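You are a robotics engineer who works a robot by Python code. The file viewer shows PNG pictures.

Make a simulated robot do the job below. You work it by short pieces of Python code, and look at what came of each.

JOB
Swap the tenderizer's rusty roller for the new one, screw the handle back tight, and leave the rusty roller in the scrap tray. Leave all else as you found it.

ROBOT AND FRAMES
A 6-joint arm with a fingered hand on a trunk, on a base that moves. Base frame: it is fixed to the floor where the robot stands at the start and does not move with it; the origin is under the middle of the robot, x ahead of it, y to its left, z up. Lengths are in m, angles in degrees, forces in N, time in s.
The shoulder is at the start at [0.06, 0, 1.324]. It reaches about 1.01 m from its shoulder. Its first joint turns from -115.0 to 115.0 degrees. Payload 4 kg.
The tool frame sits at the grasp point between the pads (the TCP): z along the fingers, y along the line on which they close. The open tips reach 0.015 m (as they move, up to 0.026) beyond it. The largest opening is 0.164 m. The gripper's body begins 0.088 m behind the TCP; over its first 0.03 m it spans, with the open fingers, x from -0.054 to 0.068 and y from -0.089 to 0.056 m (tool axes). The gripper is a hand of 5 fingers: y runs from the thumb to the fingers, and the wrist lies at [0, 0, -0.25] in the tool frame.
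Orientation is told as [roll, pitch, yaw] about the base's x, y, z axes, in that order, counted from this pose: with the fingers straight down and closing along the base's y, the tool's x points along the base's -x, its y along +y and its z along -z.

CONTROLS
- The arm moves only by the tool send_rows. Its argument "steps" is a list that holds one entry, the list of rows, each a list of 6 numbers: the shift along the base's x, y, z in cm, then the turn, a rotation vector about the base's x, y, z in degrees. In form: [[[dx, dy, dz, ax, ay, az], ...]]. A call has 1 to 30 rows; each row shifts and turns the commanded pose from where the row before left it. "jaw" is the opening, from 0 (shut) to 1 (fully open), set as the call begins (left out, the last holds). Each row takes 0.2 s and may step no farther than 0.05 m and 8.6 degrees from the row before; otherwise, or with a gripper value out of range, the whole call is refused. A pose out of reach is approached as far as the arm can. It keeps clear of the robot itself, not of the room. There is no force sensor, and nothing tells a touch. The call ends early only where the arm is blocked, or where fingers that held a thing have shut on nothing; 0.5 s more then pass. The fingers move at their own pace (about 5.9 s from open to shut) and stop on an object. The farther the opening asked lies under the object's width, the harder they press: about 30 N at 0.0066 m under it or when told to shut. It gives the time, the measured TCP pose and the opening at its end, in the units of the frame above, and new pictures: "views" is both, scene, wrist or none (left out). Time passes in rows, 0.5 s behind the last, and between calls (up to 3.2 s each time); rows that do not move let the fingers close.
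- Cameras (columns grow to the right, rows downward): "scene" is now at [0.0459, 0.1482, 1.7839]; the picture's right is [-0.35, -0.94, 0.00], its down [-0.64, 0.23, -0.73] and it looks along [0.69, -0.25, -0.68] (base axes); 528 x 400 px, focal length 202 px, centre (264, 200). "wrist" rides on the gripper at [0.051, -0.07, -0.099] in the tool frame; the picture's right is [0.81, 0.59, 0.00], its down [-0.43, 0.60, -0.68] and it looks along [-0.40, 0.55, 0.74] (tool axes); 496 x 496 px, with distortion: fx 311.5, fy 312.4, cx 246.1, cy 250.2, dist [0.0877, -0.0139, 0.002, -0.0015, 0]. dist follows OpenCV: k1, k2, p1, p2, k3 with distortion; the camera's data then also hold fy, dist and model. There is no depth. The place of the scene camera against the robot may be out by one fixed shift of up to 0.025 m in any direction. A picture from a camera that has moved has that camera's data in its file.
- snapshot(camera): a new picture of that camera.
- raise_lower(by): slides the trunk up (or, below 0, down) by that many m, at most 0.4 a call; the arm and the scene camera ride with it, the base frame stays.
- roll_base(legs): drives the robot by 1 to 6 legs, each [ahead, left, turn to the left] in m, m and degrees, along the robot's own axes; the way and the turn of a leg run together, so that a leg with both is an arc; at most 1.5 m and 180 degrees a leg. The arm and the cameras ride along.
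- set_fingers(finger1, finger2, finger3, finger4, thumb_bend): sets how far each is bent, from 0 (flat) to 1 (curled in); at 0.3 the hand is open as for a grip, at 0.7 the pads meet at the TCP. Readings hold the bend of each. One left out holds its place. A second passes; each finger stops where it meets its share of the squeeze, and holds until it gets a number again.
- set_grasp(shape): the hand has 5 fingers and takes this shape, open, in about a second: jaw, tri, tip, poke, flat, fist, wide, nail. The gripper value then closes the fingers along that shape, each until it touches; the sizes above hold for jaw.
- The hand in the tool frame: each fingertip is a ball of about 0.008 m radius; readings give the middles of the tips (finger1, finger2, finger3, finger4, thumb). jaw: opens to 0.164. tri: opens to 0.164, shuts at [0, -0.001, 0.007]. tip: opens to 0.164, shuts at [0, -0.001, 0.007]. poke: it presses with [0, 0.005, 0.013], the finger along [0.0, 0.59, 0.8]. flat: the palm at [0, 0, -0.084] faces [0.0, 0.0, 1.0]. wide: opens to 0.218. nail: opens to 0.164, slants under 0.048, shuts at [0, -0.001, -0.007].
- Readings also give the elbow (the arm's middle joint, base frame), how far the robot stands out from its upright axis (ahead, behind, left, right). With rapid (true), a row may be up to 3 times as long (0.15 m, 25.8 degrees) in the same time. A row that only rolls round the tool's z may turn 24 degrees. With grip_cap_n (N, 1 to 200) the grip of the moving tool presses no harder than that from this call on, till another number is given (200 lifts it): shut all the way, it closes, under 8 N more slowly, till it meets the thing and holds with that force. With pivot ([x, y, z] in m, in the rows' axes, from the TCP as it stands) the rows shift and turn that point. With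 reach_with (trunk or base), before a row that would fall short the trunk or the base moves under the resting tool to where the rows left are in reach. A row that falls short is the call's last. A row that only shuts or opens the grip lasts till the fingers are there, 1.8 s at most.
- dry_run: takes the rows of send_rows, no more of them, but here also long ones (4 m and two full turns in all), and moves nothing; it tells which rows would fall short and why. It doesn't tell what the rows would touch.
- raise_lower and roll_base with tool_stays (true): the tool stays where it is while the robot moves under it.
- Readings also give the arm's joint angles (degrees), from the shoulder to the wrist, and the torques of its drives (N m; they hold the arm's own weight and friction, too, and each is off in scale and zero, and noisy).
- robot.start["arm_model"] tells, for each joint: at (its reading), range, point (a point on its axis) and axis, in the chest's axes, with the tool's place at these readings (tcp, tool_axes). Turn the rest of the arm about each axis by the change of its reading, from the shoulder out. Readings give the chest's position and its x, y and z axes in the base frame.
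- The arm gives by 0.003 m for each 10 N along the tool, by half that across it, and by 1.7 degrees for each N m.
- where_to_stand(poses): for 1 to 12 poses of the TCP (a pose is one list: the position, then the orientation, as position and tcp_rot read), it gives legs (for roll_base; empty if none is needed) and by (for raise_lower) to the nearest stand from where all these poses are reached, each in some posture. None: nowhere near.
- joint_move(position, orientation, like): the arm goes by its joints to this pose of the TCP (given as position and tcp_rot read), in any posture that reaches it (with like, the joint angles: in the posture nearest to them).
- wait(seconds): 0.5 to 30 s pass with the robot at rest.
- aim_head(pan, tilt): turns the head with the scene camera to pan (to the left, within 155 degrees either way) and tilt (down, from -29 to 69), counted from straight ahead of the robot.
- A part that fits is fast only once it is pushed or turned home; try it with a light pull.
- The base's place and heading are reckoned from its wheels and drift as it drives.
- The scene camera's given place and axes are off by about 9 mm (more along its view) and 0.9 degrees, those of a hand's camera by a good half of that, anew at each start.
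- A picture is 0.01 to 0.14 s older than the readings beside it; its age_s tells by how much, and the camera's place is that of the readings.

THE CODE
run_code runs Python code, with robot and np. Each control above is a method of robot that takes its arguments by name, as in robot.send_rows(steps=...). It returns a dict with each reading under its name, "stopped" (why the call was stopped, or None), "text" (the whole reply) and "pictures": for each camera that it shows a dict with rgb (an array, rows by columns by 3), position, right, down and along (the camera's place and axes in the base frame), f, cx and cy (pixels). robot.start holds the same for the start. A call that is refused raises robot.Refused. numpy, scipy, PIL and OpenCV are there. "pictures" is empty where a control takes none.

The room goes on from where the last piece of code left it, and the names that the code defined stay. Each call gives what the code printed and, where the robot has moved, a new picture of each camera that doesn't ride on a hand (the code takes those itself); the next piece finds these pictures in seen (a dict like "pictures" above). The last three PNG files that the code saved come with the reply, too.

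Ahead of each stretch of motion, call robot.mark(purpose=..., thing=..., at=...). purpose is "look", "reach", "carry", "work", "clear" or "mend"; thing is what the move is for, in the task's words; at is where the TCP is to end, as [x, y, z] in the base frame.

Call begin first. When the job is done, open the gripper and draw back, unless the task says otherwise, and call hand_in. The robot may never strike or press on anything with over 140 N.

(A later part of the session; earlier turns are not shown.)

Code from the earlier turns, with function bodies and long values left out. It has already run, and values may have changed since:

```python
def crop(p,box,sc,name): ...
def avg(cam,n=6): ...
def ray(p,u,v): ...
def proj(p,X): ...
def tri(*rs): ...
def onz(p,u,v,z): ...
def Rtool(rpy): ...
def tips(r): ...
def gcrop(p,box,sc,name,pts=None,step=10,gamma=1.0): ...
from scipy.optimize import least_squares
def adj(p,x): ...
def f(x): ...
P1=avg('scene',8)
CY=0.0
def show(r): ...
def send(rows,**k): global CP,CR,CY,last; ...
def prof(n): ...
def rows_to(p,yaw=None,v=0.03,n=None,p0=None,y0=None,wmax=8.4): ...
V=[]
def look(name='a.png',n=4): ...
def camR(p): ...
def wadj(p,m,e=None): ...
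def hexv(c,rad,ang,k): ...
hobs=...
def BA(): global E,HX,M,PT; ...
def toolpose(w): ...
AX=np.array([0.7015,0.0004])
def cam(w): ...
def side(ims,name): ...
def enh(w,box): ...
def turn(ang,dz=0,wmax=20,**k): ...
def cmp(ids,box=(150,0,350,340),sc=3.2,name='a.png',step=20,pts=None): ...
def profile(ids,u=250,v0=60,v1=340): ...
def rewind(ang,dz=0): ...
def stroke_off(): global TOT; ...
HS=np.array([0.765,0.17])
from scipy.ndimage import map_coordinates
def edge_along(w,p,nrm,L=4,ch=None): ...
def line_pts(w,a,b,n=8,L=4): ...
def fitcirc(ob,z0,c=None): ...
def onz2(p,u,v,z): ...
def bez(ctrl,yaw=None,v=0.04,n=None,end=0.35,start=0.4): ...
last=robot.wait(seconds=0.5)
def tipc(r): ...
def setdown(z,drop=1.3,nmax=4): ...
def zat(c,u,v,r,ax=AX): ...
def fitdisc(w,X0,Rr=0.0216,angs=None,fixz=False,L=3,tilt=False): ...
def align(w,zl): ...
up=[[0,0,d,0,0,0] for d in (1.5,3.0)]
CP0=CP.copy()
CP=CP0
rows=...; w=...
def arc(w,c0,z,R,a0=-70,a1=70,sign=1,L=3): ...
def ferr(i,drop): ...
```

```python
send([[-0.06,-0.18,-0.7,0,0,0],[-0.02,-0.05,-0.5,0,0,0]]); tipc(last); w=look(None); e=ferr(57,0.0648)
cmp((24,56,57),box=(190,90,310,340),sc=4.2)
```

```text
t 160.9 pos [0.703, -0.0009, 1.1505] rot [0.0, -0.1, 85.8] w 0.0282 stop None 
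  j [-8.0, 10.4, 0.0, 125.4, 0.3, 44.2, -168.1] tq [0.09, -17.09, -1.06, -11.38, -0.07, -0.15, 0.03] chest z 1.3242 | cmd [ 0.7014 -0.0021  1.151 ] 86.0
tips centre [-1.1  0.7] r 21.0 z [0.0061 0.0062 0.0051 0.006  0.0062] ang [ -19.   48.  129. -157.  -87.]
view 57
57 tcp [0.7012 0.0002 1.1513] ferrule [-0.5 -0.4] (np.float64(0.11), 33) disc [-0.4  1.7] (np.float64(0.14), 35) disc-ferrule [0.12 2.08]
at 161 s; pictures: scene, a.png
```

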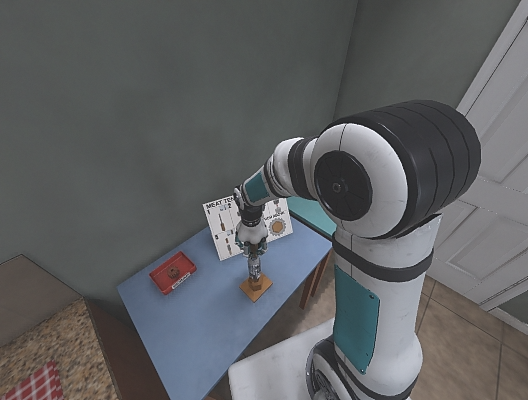

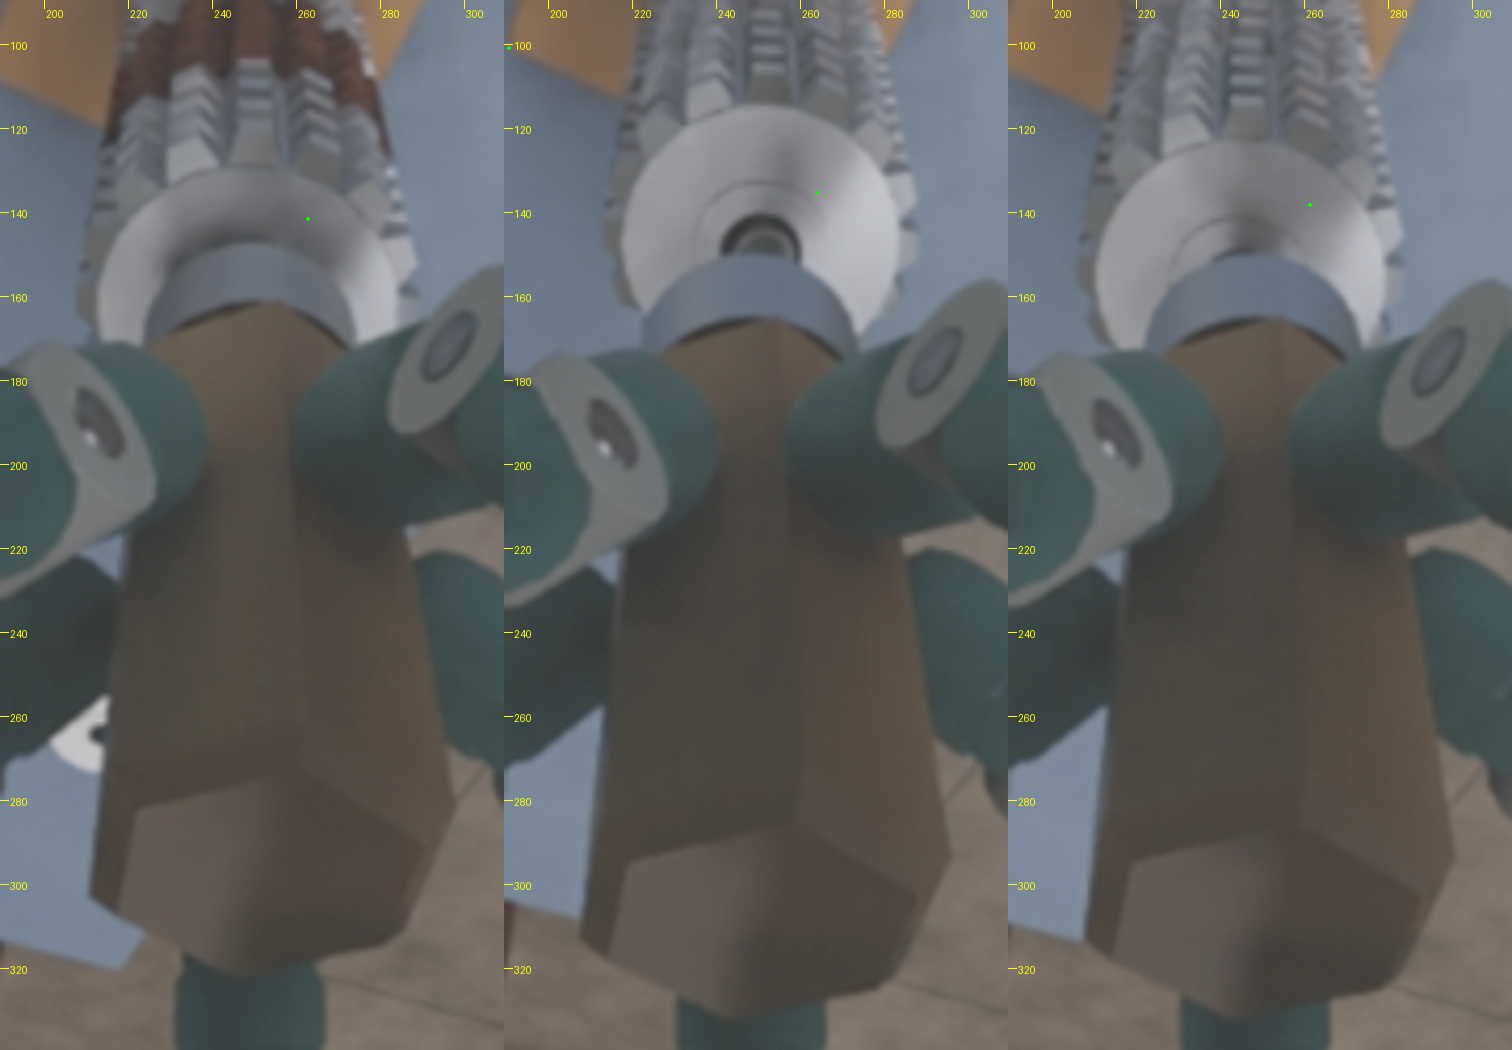

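```python
send([[0.06,0.09,-0.25,0,0,0]]); w=look(None); e=ferr(len(V)-1,0.0648)-[-.0006,.001]; print(e*1000)
e=np.clip(e*.7,-.001,.001) if np.linalg.norm(e)>.0005 else e*0
send([[e[0]*100,e[1]*100,-0.15,0,0,0]]+[[0,0,-0.25,0,0,0]]*3+[[0,0,-0.1,0,0,0]]); tipc(last); w=look(None); ferr(len(V)-1,0.0648)
cmp((24,57,len(V)-1),box=(190,90,310,340),sc=4.2); profile((24,len(V)-1))
```

```text
t 161.4 pos [0.7029, -0.0013, 1.1495] rot [0.0, -0.1, 85.8] w 0.0283 stop None 
  j [-8.0, 10.8, 0.0, 125.2, 0.3, 43.9, -168.1] tq [-0.08, -16.35, -1.29, -11.29, -0.09, -0.21, 0.04] chest z 1.3242 | cmd [ 0.702  -0.0012  1.1485] 86.0
view 58
58 tcp [0.7022 0.0005 1.149 ] ferrule [-0.6 -0.4] (np.float64(0.11), 32) disc [-1.5  1.5] (np.float64(0.14), 33) disc-ferrule [-0.91  1.84]
[-0.31125175  0.84380621]
t 162.6 pos [0.7035, -0.0005, 1.1383] rot [0.0, -0.1, 85.8] w 0.0282 stop None 
  j [-8.1, 11.9, 0.0, 125.7, 0.3, 42.5, -168.0] tq [-0.21, -17.36, -1.08, -11.38, -0.04, -0.25, 0.0] chest z 1.3242 | cmd [ 0.7018 -0.0006  1.1385] 86.0
tips centre [-0.9  0.8] r 20.9 z [0.0061 0.0062 0.0052 0.0061 0.0062] ang [ -19.   49.  127. -160.  -88.]
view 59
59 tcp [ 0.7013 -0.0002  1.1396] ferrule [-0.5 -0.3] (np.float64(0.11), 33) disc [-0.5  0.8] (np.float64(0.11), 33) disc-ferrule [0.09 1.08]
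24 [(68.2, 9), (72.4, 12), (78.8, 9), (80.9, 9), (83.2, 5), (85.8, 22), (103.3, 34), (105.9, 17), (108.1, 19), (110.5, 20), (113.1, 25), (115.6, 12), (118.1, 13), (121.0, 5), (127.9, 10), (130.1, 9), (143.6, 8), (147.5, 23), (160.9, 29), (162.7, 11), (275.6, 5)]
59 [(70.1, 9), (75.6, 11), (79.4, 6), (83.3, 5), (86.8, 12), (89.2, 5), (92.5, 14), (94.6, 17), (97.1, 11), (100.9, 23), (104.0, 18), (106.0, 10), (108.8, 15), (111.0, 19), (113.6, 20), (116.3, 22), (118.9, 26), (121.8, 6), (128.9, 12), (131.0, 11), (144.4, 7), (150.3, 23), (164.9, 28)]
at 163 s; pictures: scene, a.png
```

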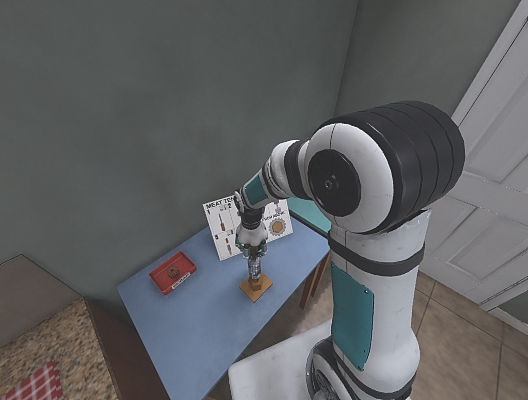

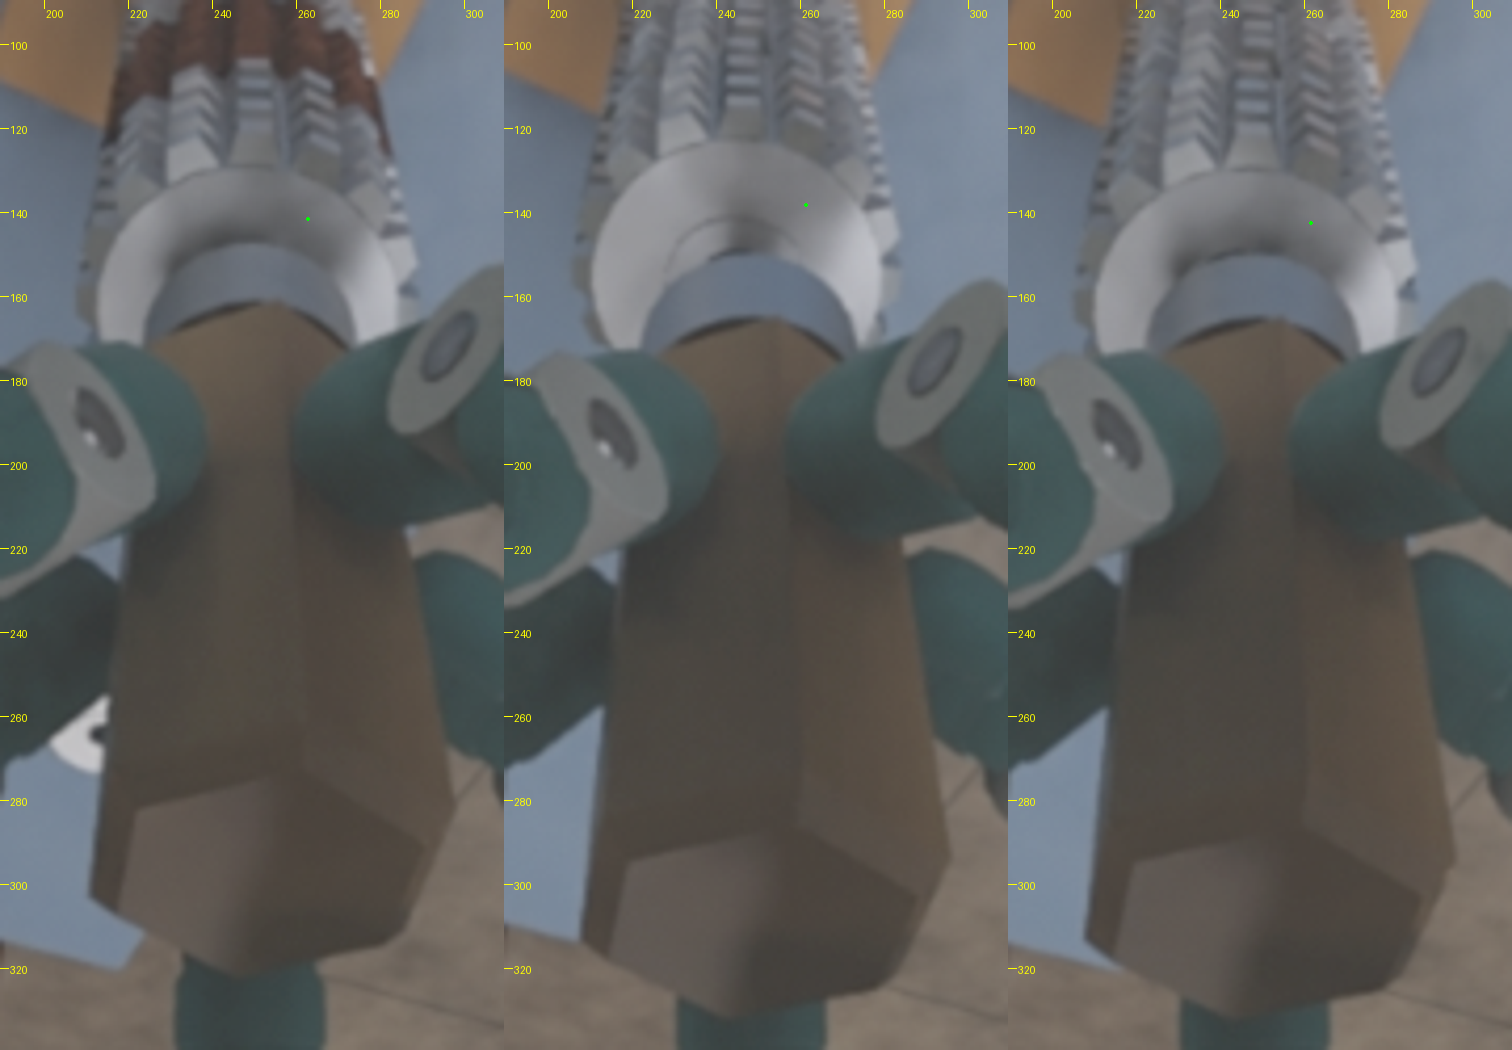

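```python
robot.mark(purpose='work',thing="tenderizer's handle (screw on)",at=[*AX,1.131])
send([[0,0,-0.2,0,0,0],[0,0,-0.13,0,0,0]]+rows_to(CP+[0,0,-.0006],CY-146,wmax=18)); TIN=146; tipc(last); w=look(None)
cmp((11,18,len(V)-1),box=(190,90,310,340),sc=4.2); profile((11,14,18,len(V)-1),v0=120)
```

```text
t 165.5 pos [0.7026, -0.0006, 1.1358] rot [0.1, -0.5, -60.2] w 0.0283 stop None 
  j [-8.4, 12.1, 0.0, 126.1, -0.5, 41.5, -21.0] tq [-0.01, -14.21, -0.8, -9.43, -0.21, 0.27, 0.12] chest z 1.3243 | cmd [ 0.7018 -0.0006  1.1346] -60.0
tips centre [-0.9  0.8] r 20.9 z [0.0053 0.0062 0.0052 0.0061 0.0062] ang [ -22.   49.  127. -160.  -88.]
view 60
11 [(130.5, 10), (135.1, 31), (146.2, 21), (150.2, 8), (163.3, 8), (325.7, 7)]
14 [(129.6, 12), (133.5, 14), (144.5, 17), (149.0, 15), (162.8, 27), (165.7, 18), (322.9, 7), (337.2, 7)]
18 [(127.9, 11), (132.7, 24), (144.0, 20), (148.9, 16), (162.7, 12), (164.7, 6), (325.2, 6), (336.7, 7)]
60 [(134.3, 34), (145.4, 19), (151.4, 14), (165.6, 17), (167.7, 7), (330.8, 6)]
at 165 s; pictures: scene, a.png
```

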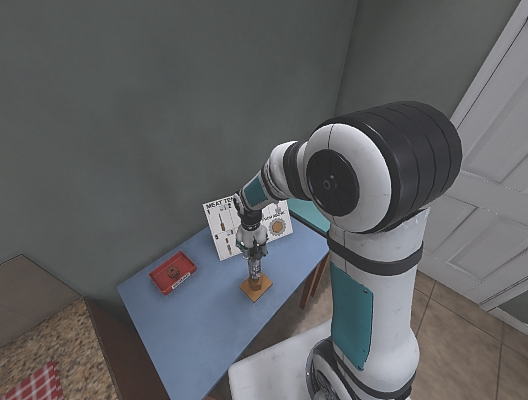

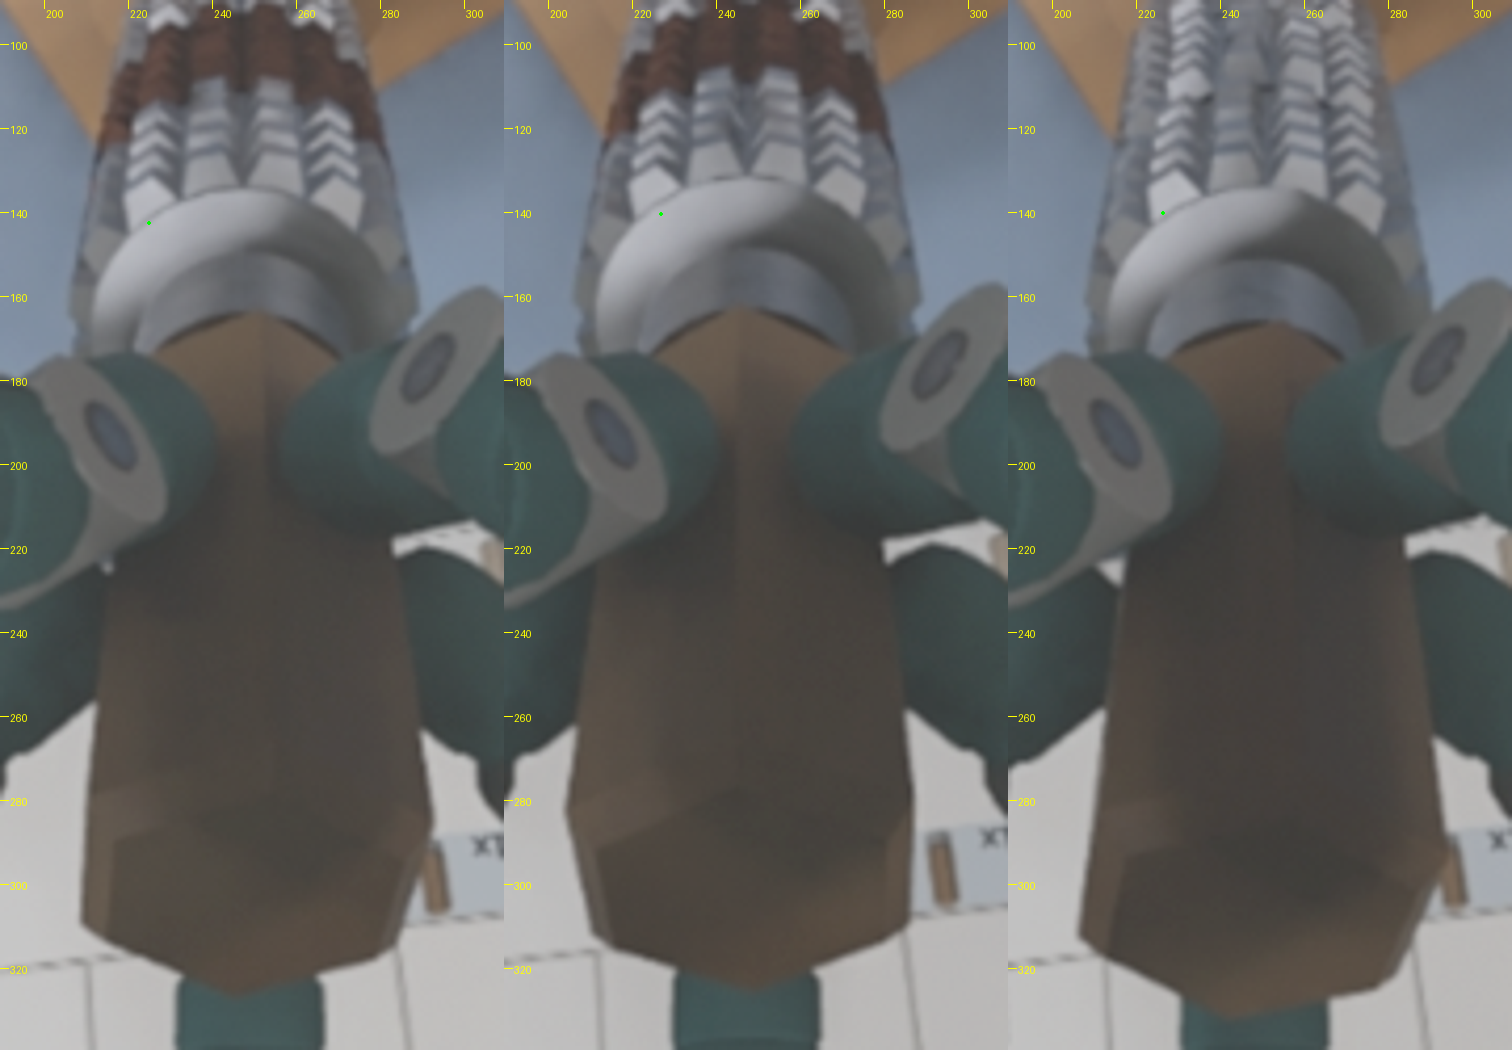

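```python
turn(-190,-0.0006,wmax=23); TIN+=190; tipc(last); w=look(None)
def stroke_on(ang=336):
    global TIN
    rewind(336,0.0008); look(None,3)
    send([[0]*6],jaw=0.15,grip_cap_n=12)
    turn(-ang,-0.0008-ang/360*0.00125,wmax=23.9); TIN+=ang; print('in',TIN); tipc(last); look(None,3)
stroke_on()
ids=list(range(len(V)-3,len(V))); cmp(ids,box=(190,90,310,340),sc=4.2); profile([5,13,17,12,15,19,20]+ids,v0=125,v1=170)
```

```text
t 168.2 pos [0.7014, 0.001, 1.1348] rot [0.3, -0.5, 109.5] w 0.0286 stop None 
  j [-8.1, 12.5, 0.0, 125.6, 0.6, 42.1, 168.1] tq [-0.34, -14.99, -1.11, -9.94, -0.12, -0.02, 0.13] chest z 1.3243 | cmd [ 0.7018 -0.0006  1.134 ] -250.0
tips centre [-1.2  0.4] r 20.7 z [0.0053 0.0058 0.0052 0.0061 0.0062] ang [ -21.   49.  126. -161.  -87.]
view 61
t 173.2 pos [0.7019, 0.0007, 1.1343] rot [-0.1, 0.1, 86.0] w 0.0488 stop None 
  j [-8.3, 12.4, 0.0, 125.9, 0.1, 41.6, -167.8] tq [0.45, -17.0, -1.23, -10.44, -0.01, 0.01, 0.04] chest z 1.3242 | cmd [ 0.7018 -0.0006  1.1348] 86.0
view 62
t 175.0 pos [0.703, 0.0009, 1.1329] rot [0.0, 0.2, 86.0] w 0.0296 stop None 
  j [-8.3, 12.5, 0.0, 125.9, -0.1, 41.6, -167.7] tq [-0.19, -17.11, -1.06, -11.97, -0.11, -0.07, 0.11] chest z 1.3242 | cmd [ 0.7018 -0.0006  1.1348] 86.0
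t 178.5 pos [0.7038, 0.0003, 1.1313] rot [0.1, 0.0, 109.8] w 0.0304 stop None 
  j [-8.2, 12.7, 0.0, 125.9, 0.0, 41.5, 168.4] tq [0.27, -16.49, -0.86, -10.98, 0.08, 0.0, 0.02] chest z 1.3242 | cmd [ 0.7018 -0.0006  1.1328] -250.0
in 672
tips centre [0.5 0.4] r 21.2 z [0.006  0.0063 0.0049 0.0047 0.0052] ang [ -22.   53.  130. -159.  -92.]
view 63
5 [(126.6, 21), (133.8, 8), (136.1, 8), (149.1, 14), (163.1, 30), (166.0, 26)]
13 [(132.9, 14), (147.5, 22), (161.6, 33), (164.3, 23)]
17 [(132.2, 6), (147.8, 21), (161.7, 26), (164.1, 16)]
12 [(133.0, 25), (143.3, 7), (149.4, 18), (163.2, 20)]
15 [(131.2, 21), (143.1, 6), (148.8, 15), (162.7, 38), (165.4, 21)]
19 [(127.6, 7), (130.7, 17), (136.6, 5), (145.1, 6), (149.0, 26), (162.8, 22)]
20 [(128.9, 19), (130.8, 7), (143.5, 7), (147.7, 24), (161.6, 30), (164.0, 21)]
61 [(132.2, 16), (150.6, 29), (165.2, 28)]
62 [(132.2, 9), (133.8, 14), (145.7, 9), (151.0, 29), (165.4, 34), (168.1, 13)]
63 [(134.9, 15), (151.7, 29), (166.4, 33)]
at 179 s; pictures: scene, a.png
```

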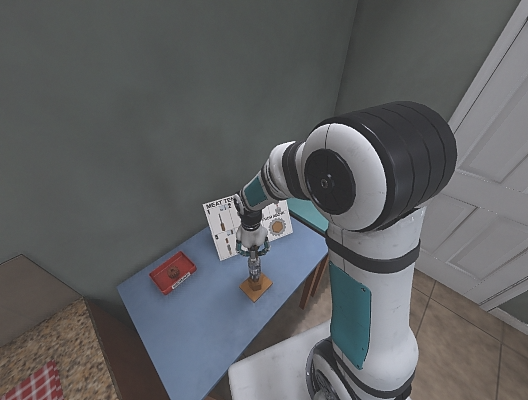

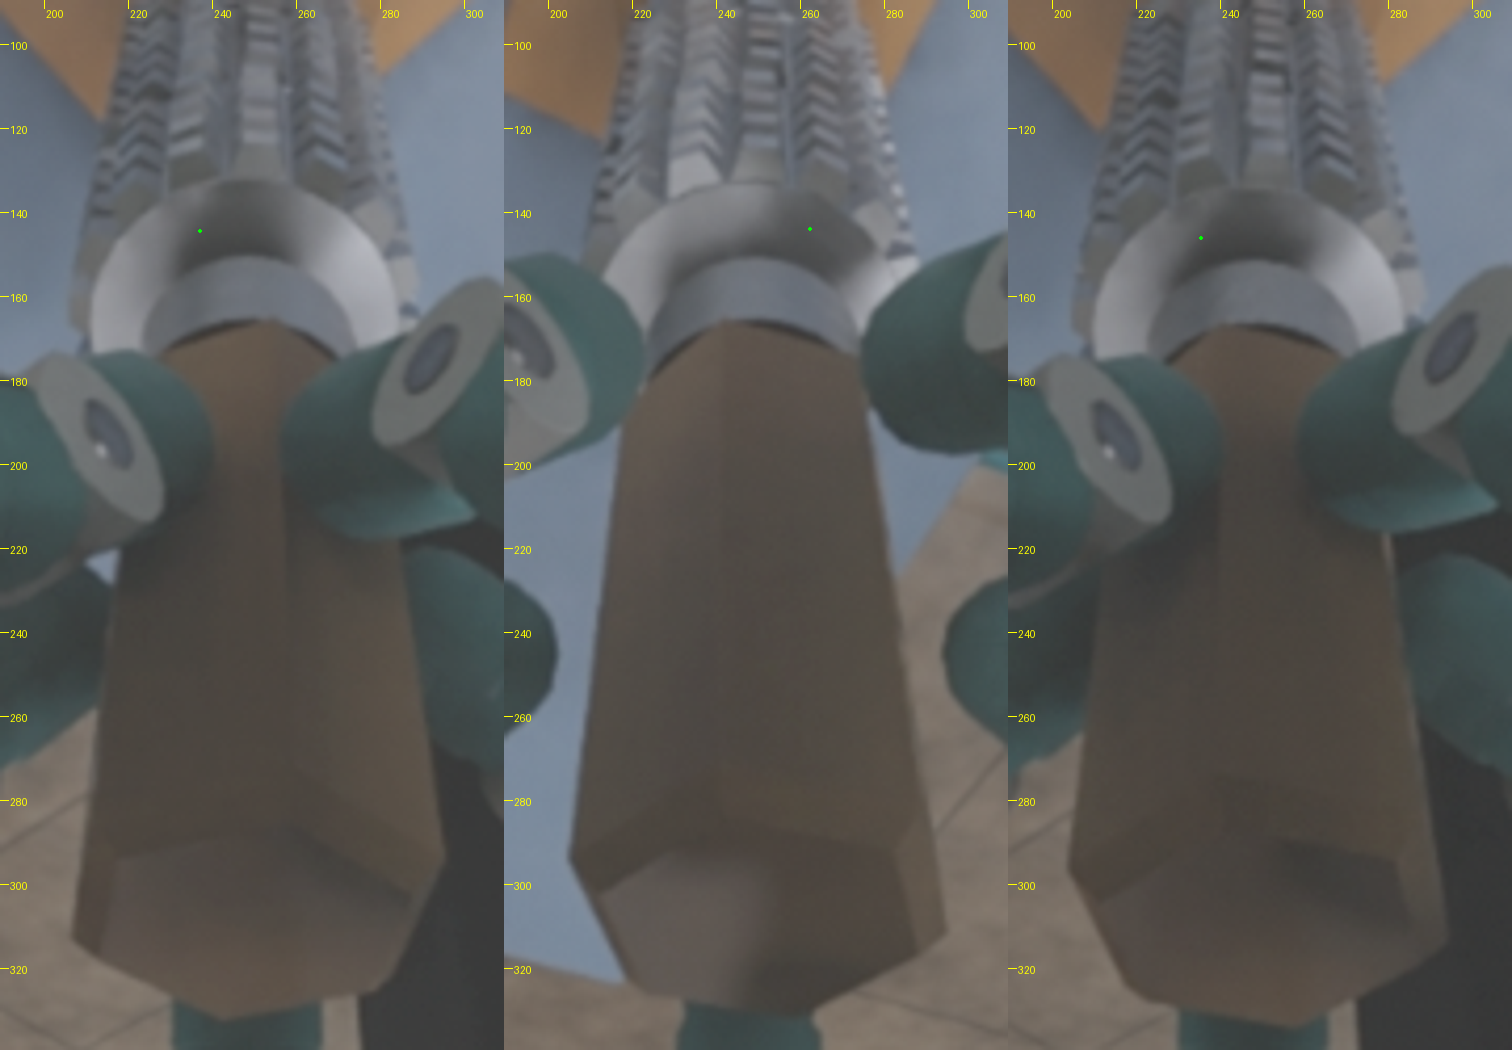

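```python
n0=len(V)
for i in range(3):
    stroke_on()
    if last['stopped'] or abs(last['joint torques'][6])>0.25: break
ids=list(range(n0,len(V))); cmp(ids[-4:],box=(195,90,305,340),sc=3.6); profile(ids,v0=125,v1=170)
```

```text
t 183.5 pos [0.7024, 0.0007, 1.134] rot [0.1, -0.1, 86.2] w 0.049 stop None 
  j [-8.3, 12.3, 0.0, 126.0, 0.0, 41.7, -167.9] tq [-0.03, -16.61, -0.87, -10.87, -0.14, -0.15, 0.1] chest z 1.3242 | cmd [ 0.7018 -0.0006  1.1336] 86.0
view 64
t 184.7 pos [0.7001, 0.0016, 1.1341] rot [0.1, 0.0, 85.9] w 0.0312 stop None 
  j [-8.3, 12.4, 0.0, 126.0, 0.1, 41.6, -167.6] tq [-0.45, -17.43, -1.17, -10.86, -0.17, -0.05, 0.02] chest z 1.3242 | cmd [ 0.7018 -0.0006  1.1336] 86.0
t 188.3 pos [0.7034, -0.0003, 1.1318] rot [0.0, -0.3, 109.8] w 0.0323 stop None 
  j [-7.9, 12.7, 0.0, 125.9, 0.7, 41.5, 167.6] tq [0.09, -17.02, -0.64, -10.51, -0.41, 0.25, -0.03] chest z 1.3242 | cmd [ 0.7018 -0.0006  1.1317] -250.0
in 1008
tips centre [-0.2 -0.7] r 20.8 z [0.005  0.0048 0.0049 0.0054 0.0045] ang [ -16.   56.  123. -164.  -89.]
view 65
t 193.2 pos [0.7036, 0.0006, 1.1331] rot [-0.1, -0.3, 86.2] w 0.0471 stop None 
  j [-8.0, 12.4, 0.0, 126.0, 0.6, 41.4, -168.6] tq [0.34, -16.81, -1.2, -10.19, -0.01, -0.21, 0.03] chest z 1.3242 | cmd [ 0.7018 -0.0006  1.1325] 86.0
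view 66
t 194.3 pos [0.7015, -0.0009, 1.132] rot [0.1, -0.4, 86.0] w 0.0287 stop None 
  j [-8.0, 12.5, 0.0, 126.1, 0.6, 41.3, -168.5] tq [-0.24, -17.63, -0.72, -11.82, 0.02, -0.27, 0.04] chest z 1.3242 | cmd [ 0.7018 -0.0006  1.1325] 86.0
t 197.9 pos [0.702, -0.0003, 1.1309] rot [0.0, -0.3, 109.9] w 0.0299 stop None 
  j [-8.1, 12.8, 0.0, 125.9, 0.7, 41.3, 167.6] tq [-0.92, -17.92, -1.04, -12.53, 0.11, -0.02, 0.04] chest z 1.3242 | cmd [ 0.7018 -0.0006  1.1305] -250.0
in 1344
tips centre [-0.3  0.3] r 21.0 z [0.0057 0.0064 0.0063 0.0043 0.0061] ang [ -17.   53.  124. -159.  -87.]
view 67
t 203.0 pos [0.7012, -0.0002, 1.1321] rot [0.3, -0.2, 86.1] w 0.0487 stop None 
  j [-8.0, 12.7, 0.0, 125.8, 0.5, 41.7, -168.5] tq [0.14, -17.21, -0.99, -10.37, -0.05, -0.2, 0.06] chest z 1.3242 | cmd [ 0.7018 -0.0006  1.1313] 86.0
view 68
t 204.3 pos [0.7015, -0.0002, 1.1317] rot [0.3, -0.2, 86.0] w 0.0294 stop None 
  j [-8.0, 12.7, 0.0, 125.8, 0.5, 41.6, -168.3] tq [-0.02, -16.56, -1.19, -11.09, -0.17, 0.13, 0.09] chest z 1.3242 | cmd [ 0.7018 -0.0006  1.1313] 86.0
t 207.8 pos [0.7015, 0.0006, 1.1304] rot [0.2, 0.0, 109.7] w 0.0295 stop None 
  j [-8.2, 12.9, 0.0, 125.8, 0.0, 41.4, 168.5] tq [0.36, -17.33, -1.02, -11.7, 0.03, 0.04, 0.0] chest z 1.3242 | cmd [ 0.7018 -0.0006  1.1293] -250.0
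in 1680
tips centre [ 0.9 -0.5] r 20.6 z [0.0063 0.0047 0.0055 0.0061 0.0063] ang [ -20.   57.  131. -162.  -93.]
view 69
64 [(131.4, 7), (144.2, 9), (148.3, 24), (162.4, 32), (165.1, 17)]
65 [(134.8, 14), (150.9, 24), (165.7, 36)]
66 [(133.3, 14), (140.2, 6), (143.3, 7), (149.2, 19), (163.1, 18)]
67 [(130.7, 5), (135.1, 11), (150.4, 21), (155.1, 5), (164.7, 17)]
68 [(132.2, 10), (134.5, 10), (145.1, 8), (149.3, 16), (163.7, 37), (166.4, 19)]
69 [(126.6, 10), (136.1, 12), (150.4, 21), (155.6, 6), (164.9, 39), (168.1, 23)]
at 208 s; pictures: scene, a.png
```

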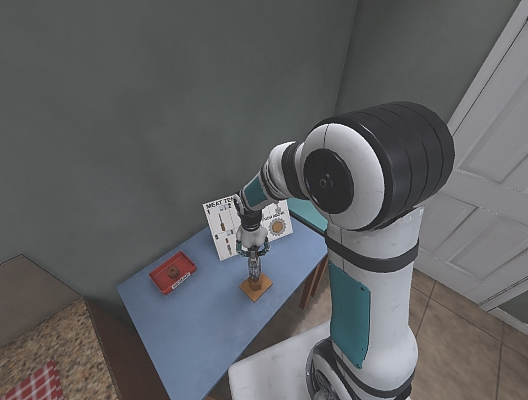

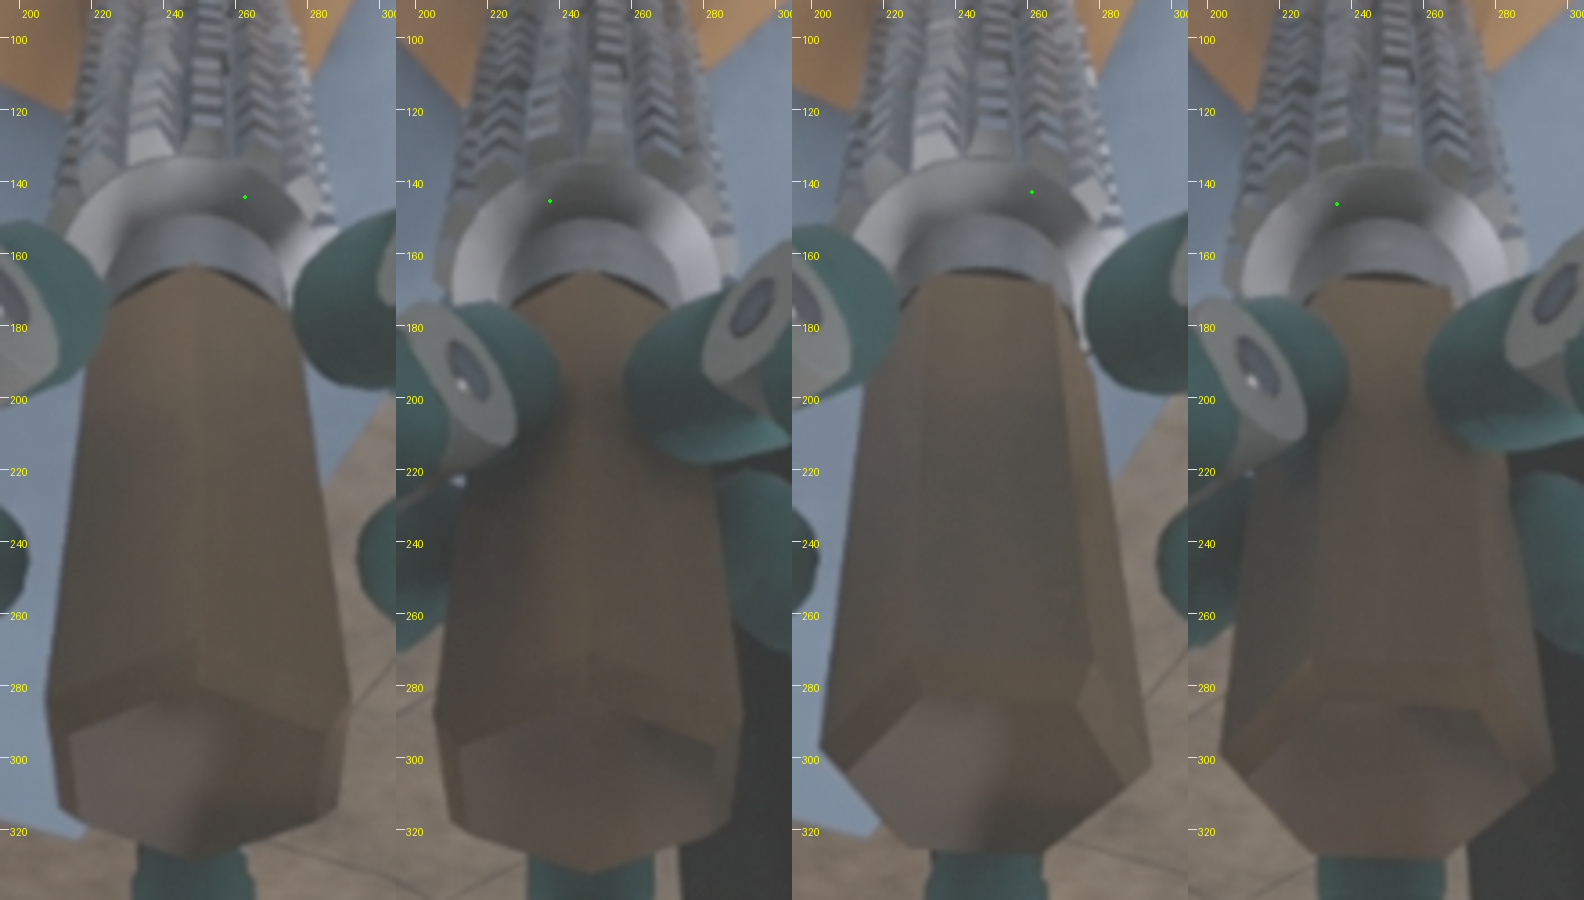

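```python
n0=len(V)
rewind(336,0.0008); look(None,3)
send([[0]*6],jaw=0.135,grip_cap_n=30); tipc(last); look(None,3)
for a in (110,100,66,30,30):
    turn(-a,-a/360*0.0018,wmax=23); TIN+=a; print('in',TIN); tipc(last); look(None,3)
    if last['stopped'] or abs(last['joint torques'][6])>0.2: break
ids=list(range(n0,len(V))); cmp([ids[1]]+ids[-3:],box=(195,90,305,340),sc=3.6); profile(ids,v0=125,v1=170)
```

```text
t 212.8 pos [0.7043, 0.0004, 1.1318] rot [-0.1, 0.1, 86.2] w 0.0475 stop None 
  j [-8.3, 12.7, 0.0, 125.9, -0.1, 41.3, -167.9] tq [-0.4, -16.6, -0.85, -10.57, -0.2, -0.01, 0.13] chest z 1.3242 | cmd [ 0.7018 -0.0006  1.1301] 86.0
view 70
t 214.1 pos [0.7029, 0.0018, 1.13] rot [-0.1, 0.2, 85.9] w 0.0275 stop None 
  j [-8.3, 12.7, 0.0, 126.0, 0.0, 41.2, -167.6] tq [-0.32, -17.36, -0.75, -11.5, -0.2, -0.2, 0.11] chest z 1.3242 | cmd [ 0.7018 -0.0006  1.1301] 86.0
tips centre [-0.6  0.7] r 20.6 z [0.006  0.0059 0.0054 0.0057 0.0064] ang [ -19.   53.  123. -159.  -89.]
view 71
t 215.8 pos [0.7025, 0.0011, 1.1299] rot [0.1, -0.4, -23.8] w 0.028 stop None 
  j [-8.3, 12.6, 0.0, 126.3, -0.2, 40.6, -57.6] tq [-0.19, -17.27, -0.9, -10.71, 0.35, -0.17, 0.18] chest z 1.3243 | cmd [ 0.7018 -0.0006  1.1296] -24.0
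in 1790
tips centre [-1.1  0.7] r 20.1 z [0.0058 0.005  0.0054 0.0061 0.0053] ang [ -20.   51.  121. -161.  -87.]
view 72
t 217.5 pos [0.6997, -0.0005, 1.1272] rot [-0.3, -0.7, -122.2] w 0.0267 stop None 
  j [-8.4, 13.3, 0.0, 126.0, -0.4, 41.4, 41.0] tq [0.72, -20.92, -1.02, -17.61, 1.23, -1.79, 1.56] chest z 1.3235 | cmd [ 0.7018 -0.0006  1.1291] -124.0
in 1890
tips centre [3.2 2.4] r 19.9 z [ 0.0018 -0.0005  0.003   0.0003  0.0037] ang [-73. -12.  97. 155. -98.]
view 73
70 [(127.2, 8), (134.3, 10), (136.5, 13), (144.3, 8), (145.6, 8), (150.3, 13), (163.9, 25), (165.8, 12)]
71 [(127.8, 9), (132.6, 5), (135.1, 17), (137.0, 13), (143.1, 6), (146.1, 6), (151.0, 15), (155.8, 5), (164.9, 31), (166.7, 11)]
72 [(127.1, 5), (130.3, 5), (133.9, 10), (139.0, 7), (150.6, 8), (165.1, 17)]
73 [(127.9, 10), (130.7, 5), (133.7, 6), (137.8, 15), (140.9, 12), (154.6, 7), (167.1, 13)]
at 217 s; pictures: scene, a.png
```

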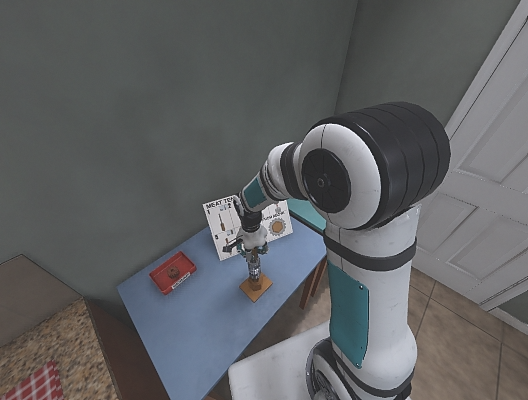

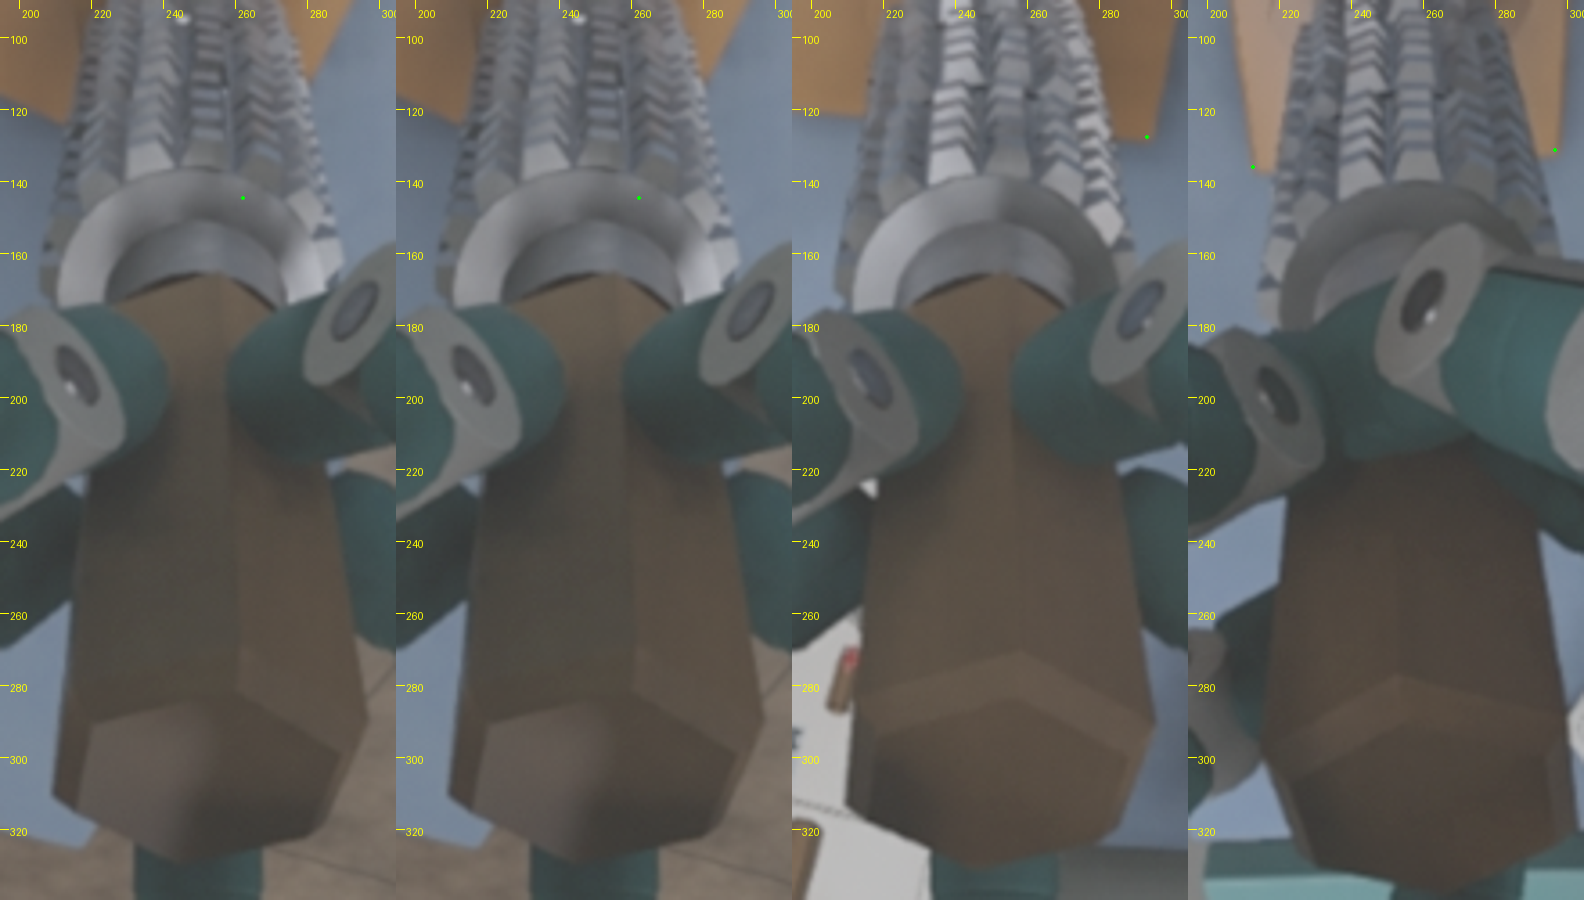

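```python
robot.mark(purpose='clear',thing="tenderizer's handle",at=[0.64,-0.10,1.25])
send([[0]*6],jaw=0.45); tipc(last); w=look(None,6)
cmp((0,1,len(V)-1),box=(170,0,330,340),sc=3.2); profile((2,5,len(V)-1),v0=125,v1=170)
for i in (2,len(V)-1): ferr(i,toolpose(V[i])[0][2]-1.0665)
```

```text
t 219.3 pos [0.7024, 0.0008, 1.1296] rot [-0.1, -0.3, -123.9] w 0.0734 stop None 
  j [-8.3, 13.0, 0.0, 125.8, -0.1, 41.4, 42.3] tq [0.14, -16.63, -0.79, -10.58, -0.07, -0.02, 0.02] chest z 1.3235 | cmd [ 0.7018 -0.0006  1.1291] -124.0
tips centre [ 0.2 -0.1] r 44.5 z [0.0062 0.0059 0.0058 0.0074 0.0075] ang [ -19.   54.  127. -163.  -89.]
view 74
2 [(132.2, 14), (134.5, 11), (140.5, 5), (147.3, 8), (161.5, 28), (164.1, 20)]
5 [(126.6, 21), (133.8, 8), (136.1, 8), (149.1, 14), (163.1, 30), (166.0, 26)]
74 [(128.4, 25), (136.4, 34), (145.5, 5), (151.1, 7), (165.0, 24), (167.5, 12)]
2 tcp [0.7007 0.0023 1.1308] ferrule [ 0.9 -1.7] (np.float64(0.11), 31) disc [ 0.2 -1.5] (np.float64(0.22), 28) disc-ferrule [-0.66  0.2 ]
74 tcp [0.7016 0.0001 1.1304] ferrule [0.9 0.1] (np.float64(0.09), 23) disc [0.9 1.1] (np.float64(0.41), 19) disc-ferrule [0.07 0.93]
at 219 s; pictures: scene, a.png
```

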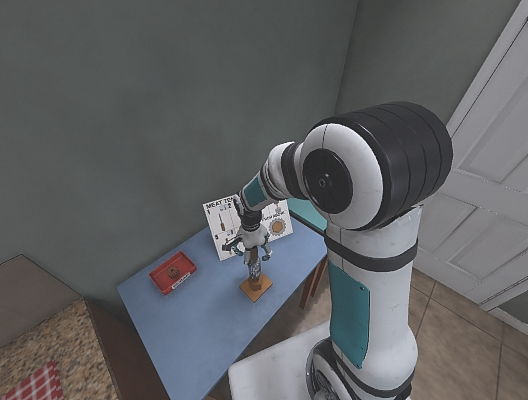

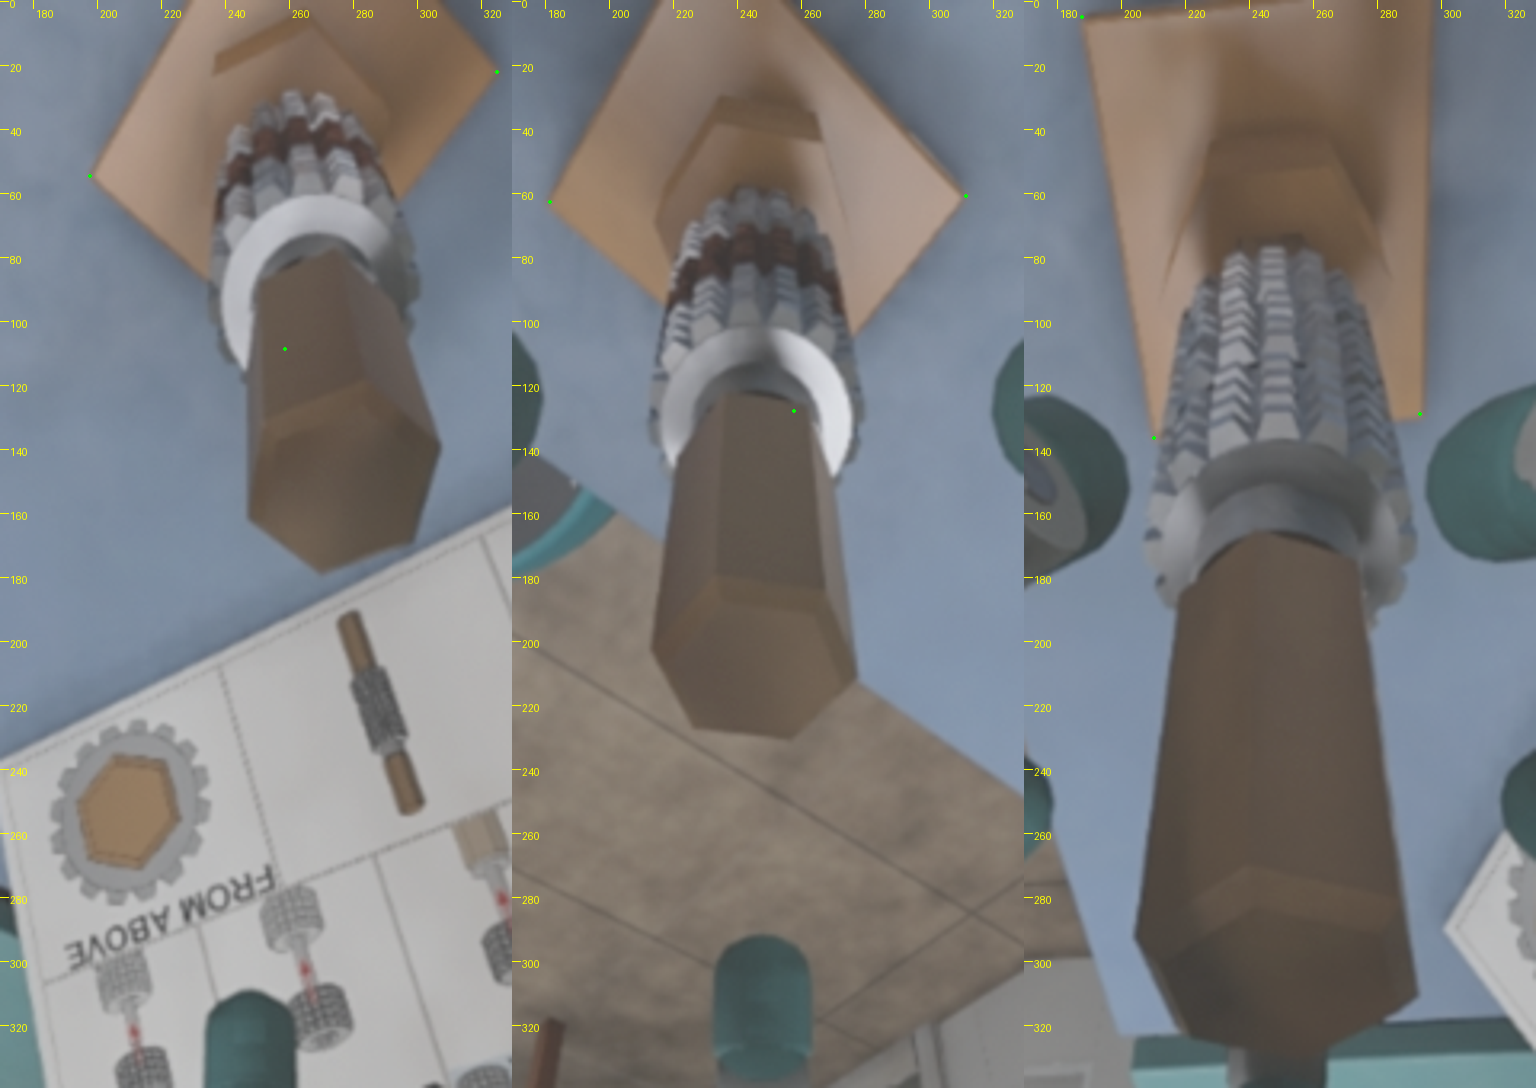

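```python
def hexfit(c,l):
    def f(x):
        q=proj(c,hexv(x[:3],0.0169,x[3],range(6))); return np.concatenate([(q-o)[np.argmin(((q-o)**2).sum(1))] for o in l])
    return min((least_squares(f,[*AX,1.157,a],x_scale=[.001,.001,.001,1]) for a in (0,20,40)),key=lambda s:s.cost).x.round(4)
print('before',hexfit(cam(V[2]),hobs[2][:4]),'now',hexfit(cam(V[74]),[(239,270),(285.5,279.5),(293,310.5),(204,292.5)]))
CP0=CP.copy(); CP=CP+[0,0,.04]
rows=[[0,0,1.4,0,0,0],[0,0,2.6,0,0,0]]+bez([[CP[0],CP[1],1.24],[0.64,-0.10,1.25]],v=.04,start=.85); CP=CP0
send(rows,jaw=1.0); last=robot.wait(seconds=1.5); show(last)
PF=avg('scene',8)
side([gcrop(p,(130,170,320,370),4,None) for p in (P1,PF)],'a.png')
```

```text
before [ 0.7013  0.0005  1.1569 24.5956] now [ 0.7027 -0.0004  1.1573  3.0899]
t 222.0 pos [0.6409, -0.1001, 1.2524] rot [-0.1, -0.3, -123.9] w 0.1642 stop None 
  j [6.7, -9.0, 0.0, 130.3, -0.2, 58.9, 27.2] tq [0.11, -9.71, -0.98, -13.14, -0.05, -0.09, 0.01] chest z 1.3235 | cmd [ 0.64 -0.1   1.25] -124.0
t 223.5 pos [0.6409, -0.1001, 1.2524] rot [-0.1, -0.3, -123.9] w 0.1642 stop None 
  j [6.7, -9.0, 0.0, 130.3, -0.2, 58.9, 27.2] tq [-0.24, -9.45, -0.82, -12.98, -0.12, -0.05, 0.06] chest z 1.3235 | cmd [ 0.64 -0.1   1.25] -124.0
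at 224 s; pictures: scene, a.png
```

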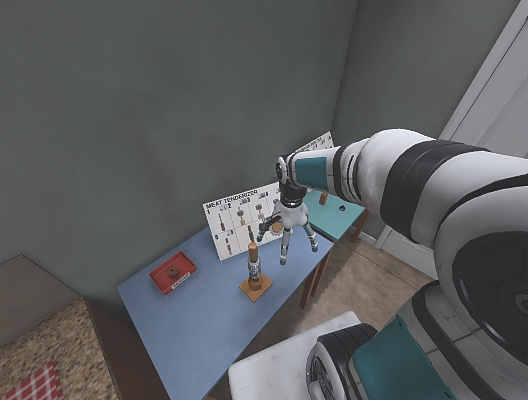

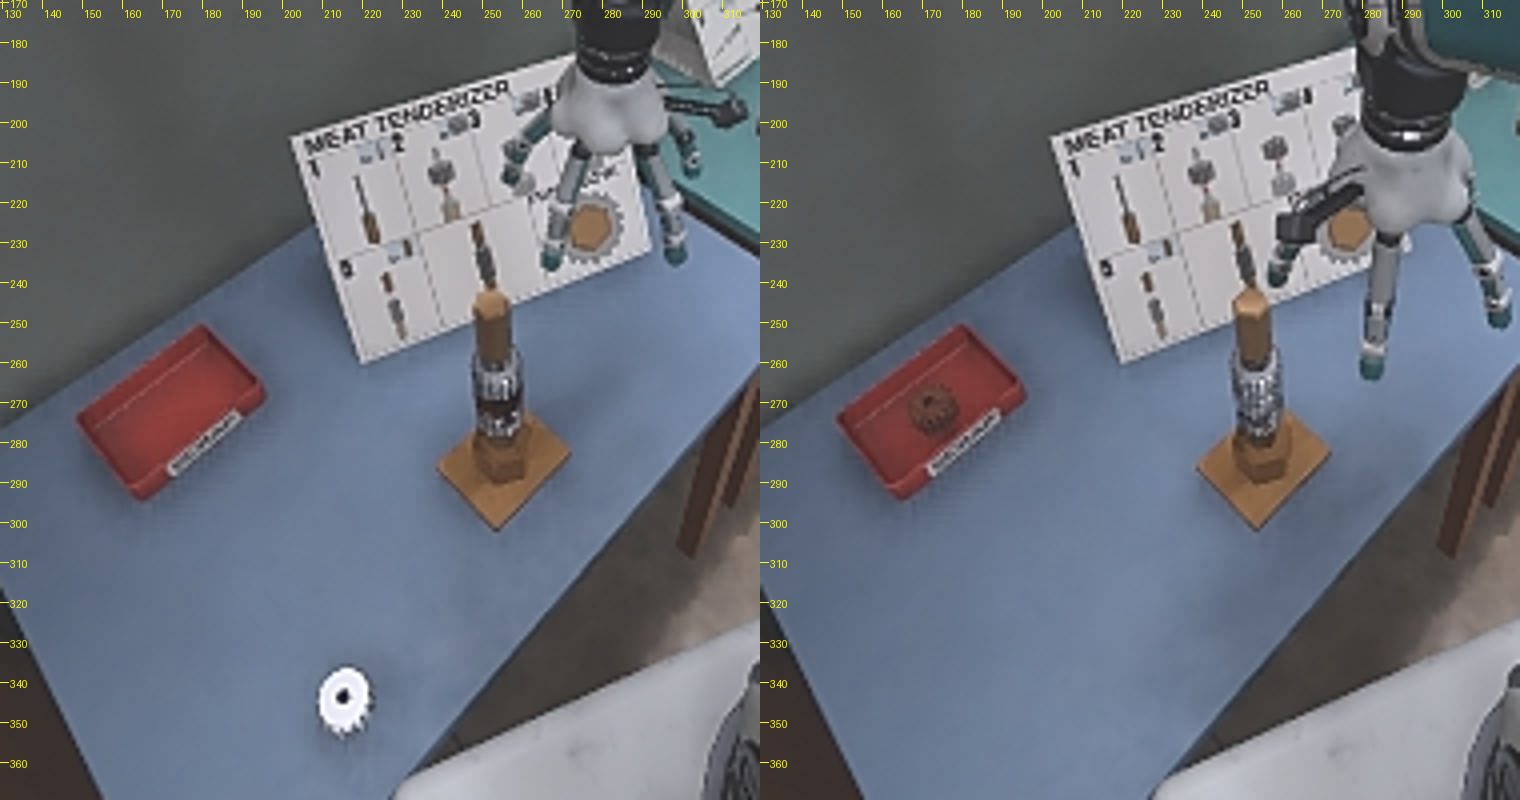

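Request:
hand_in()

```text
Handed in.
```

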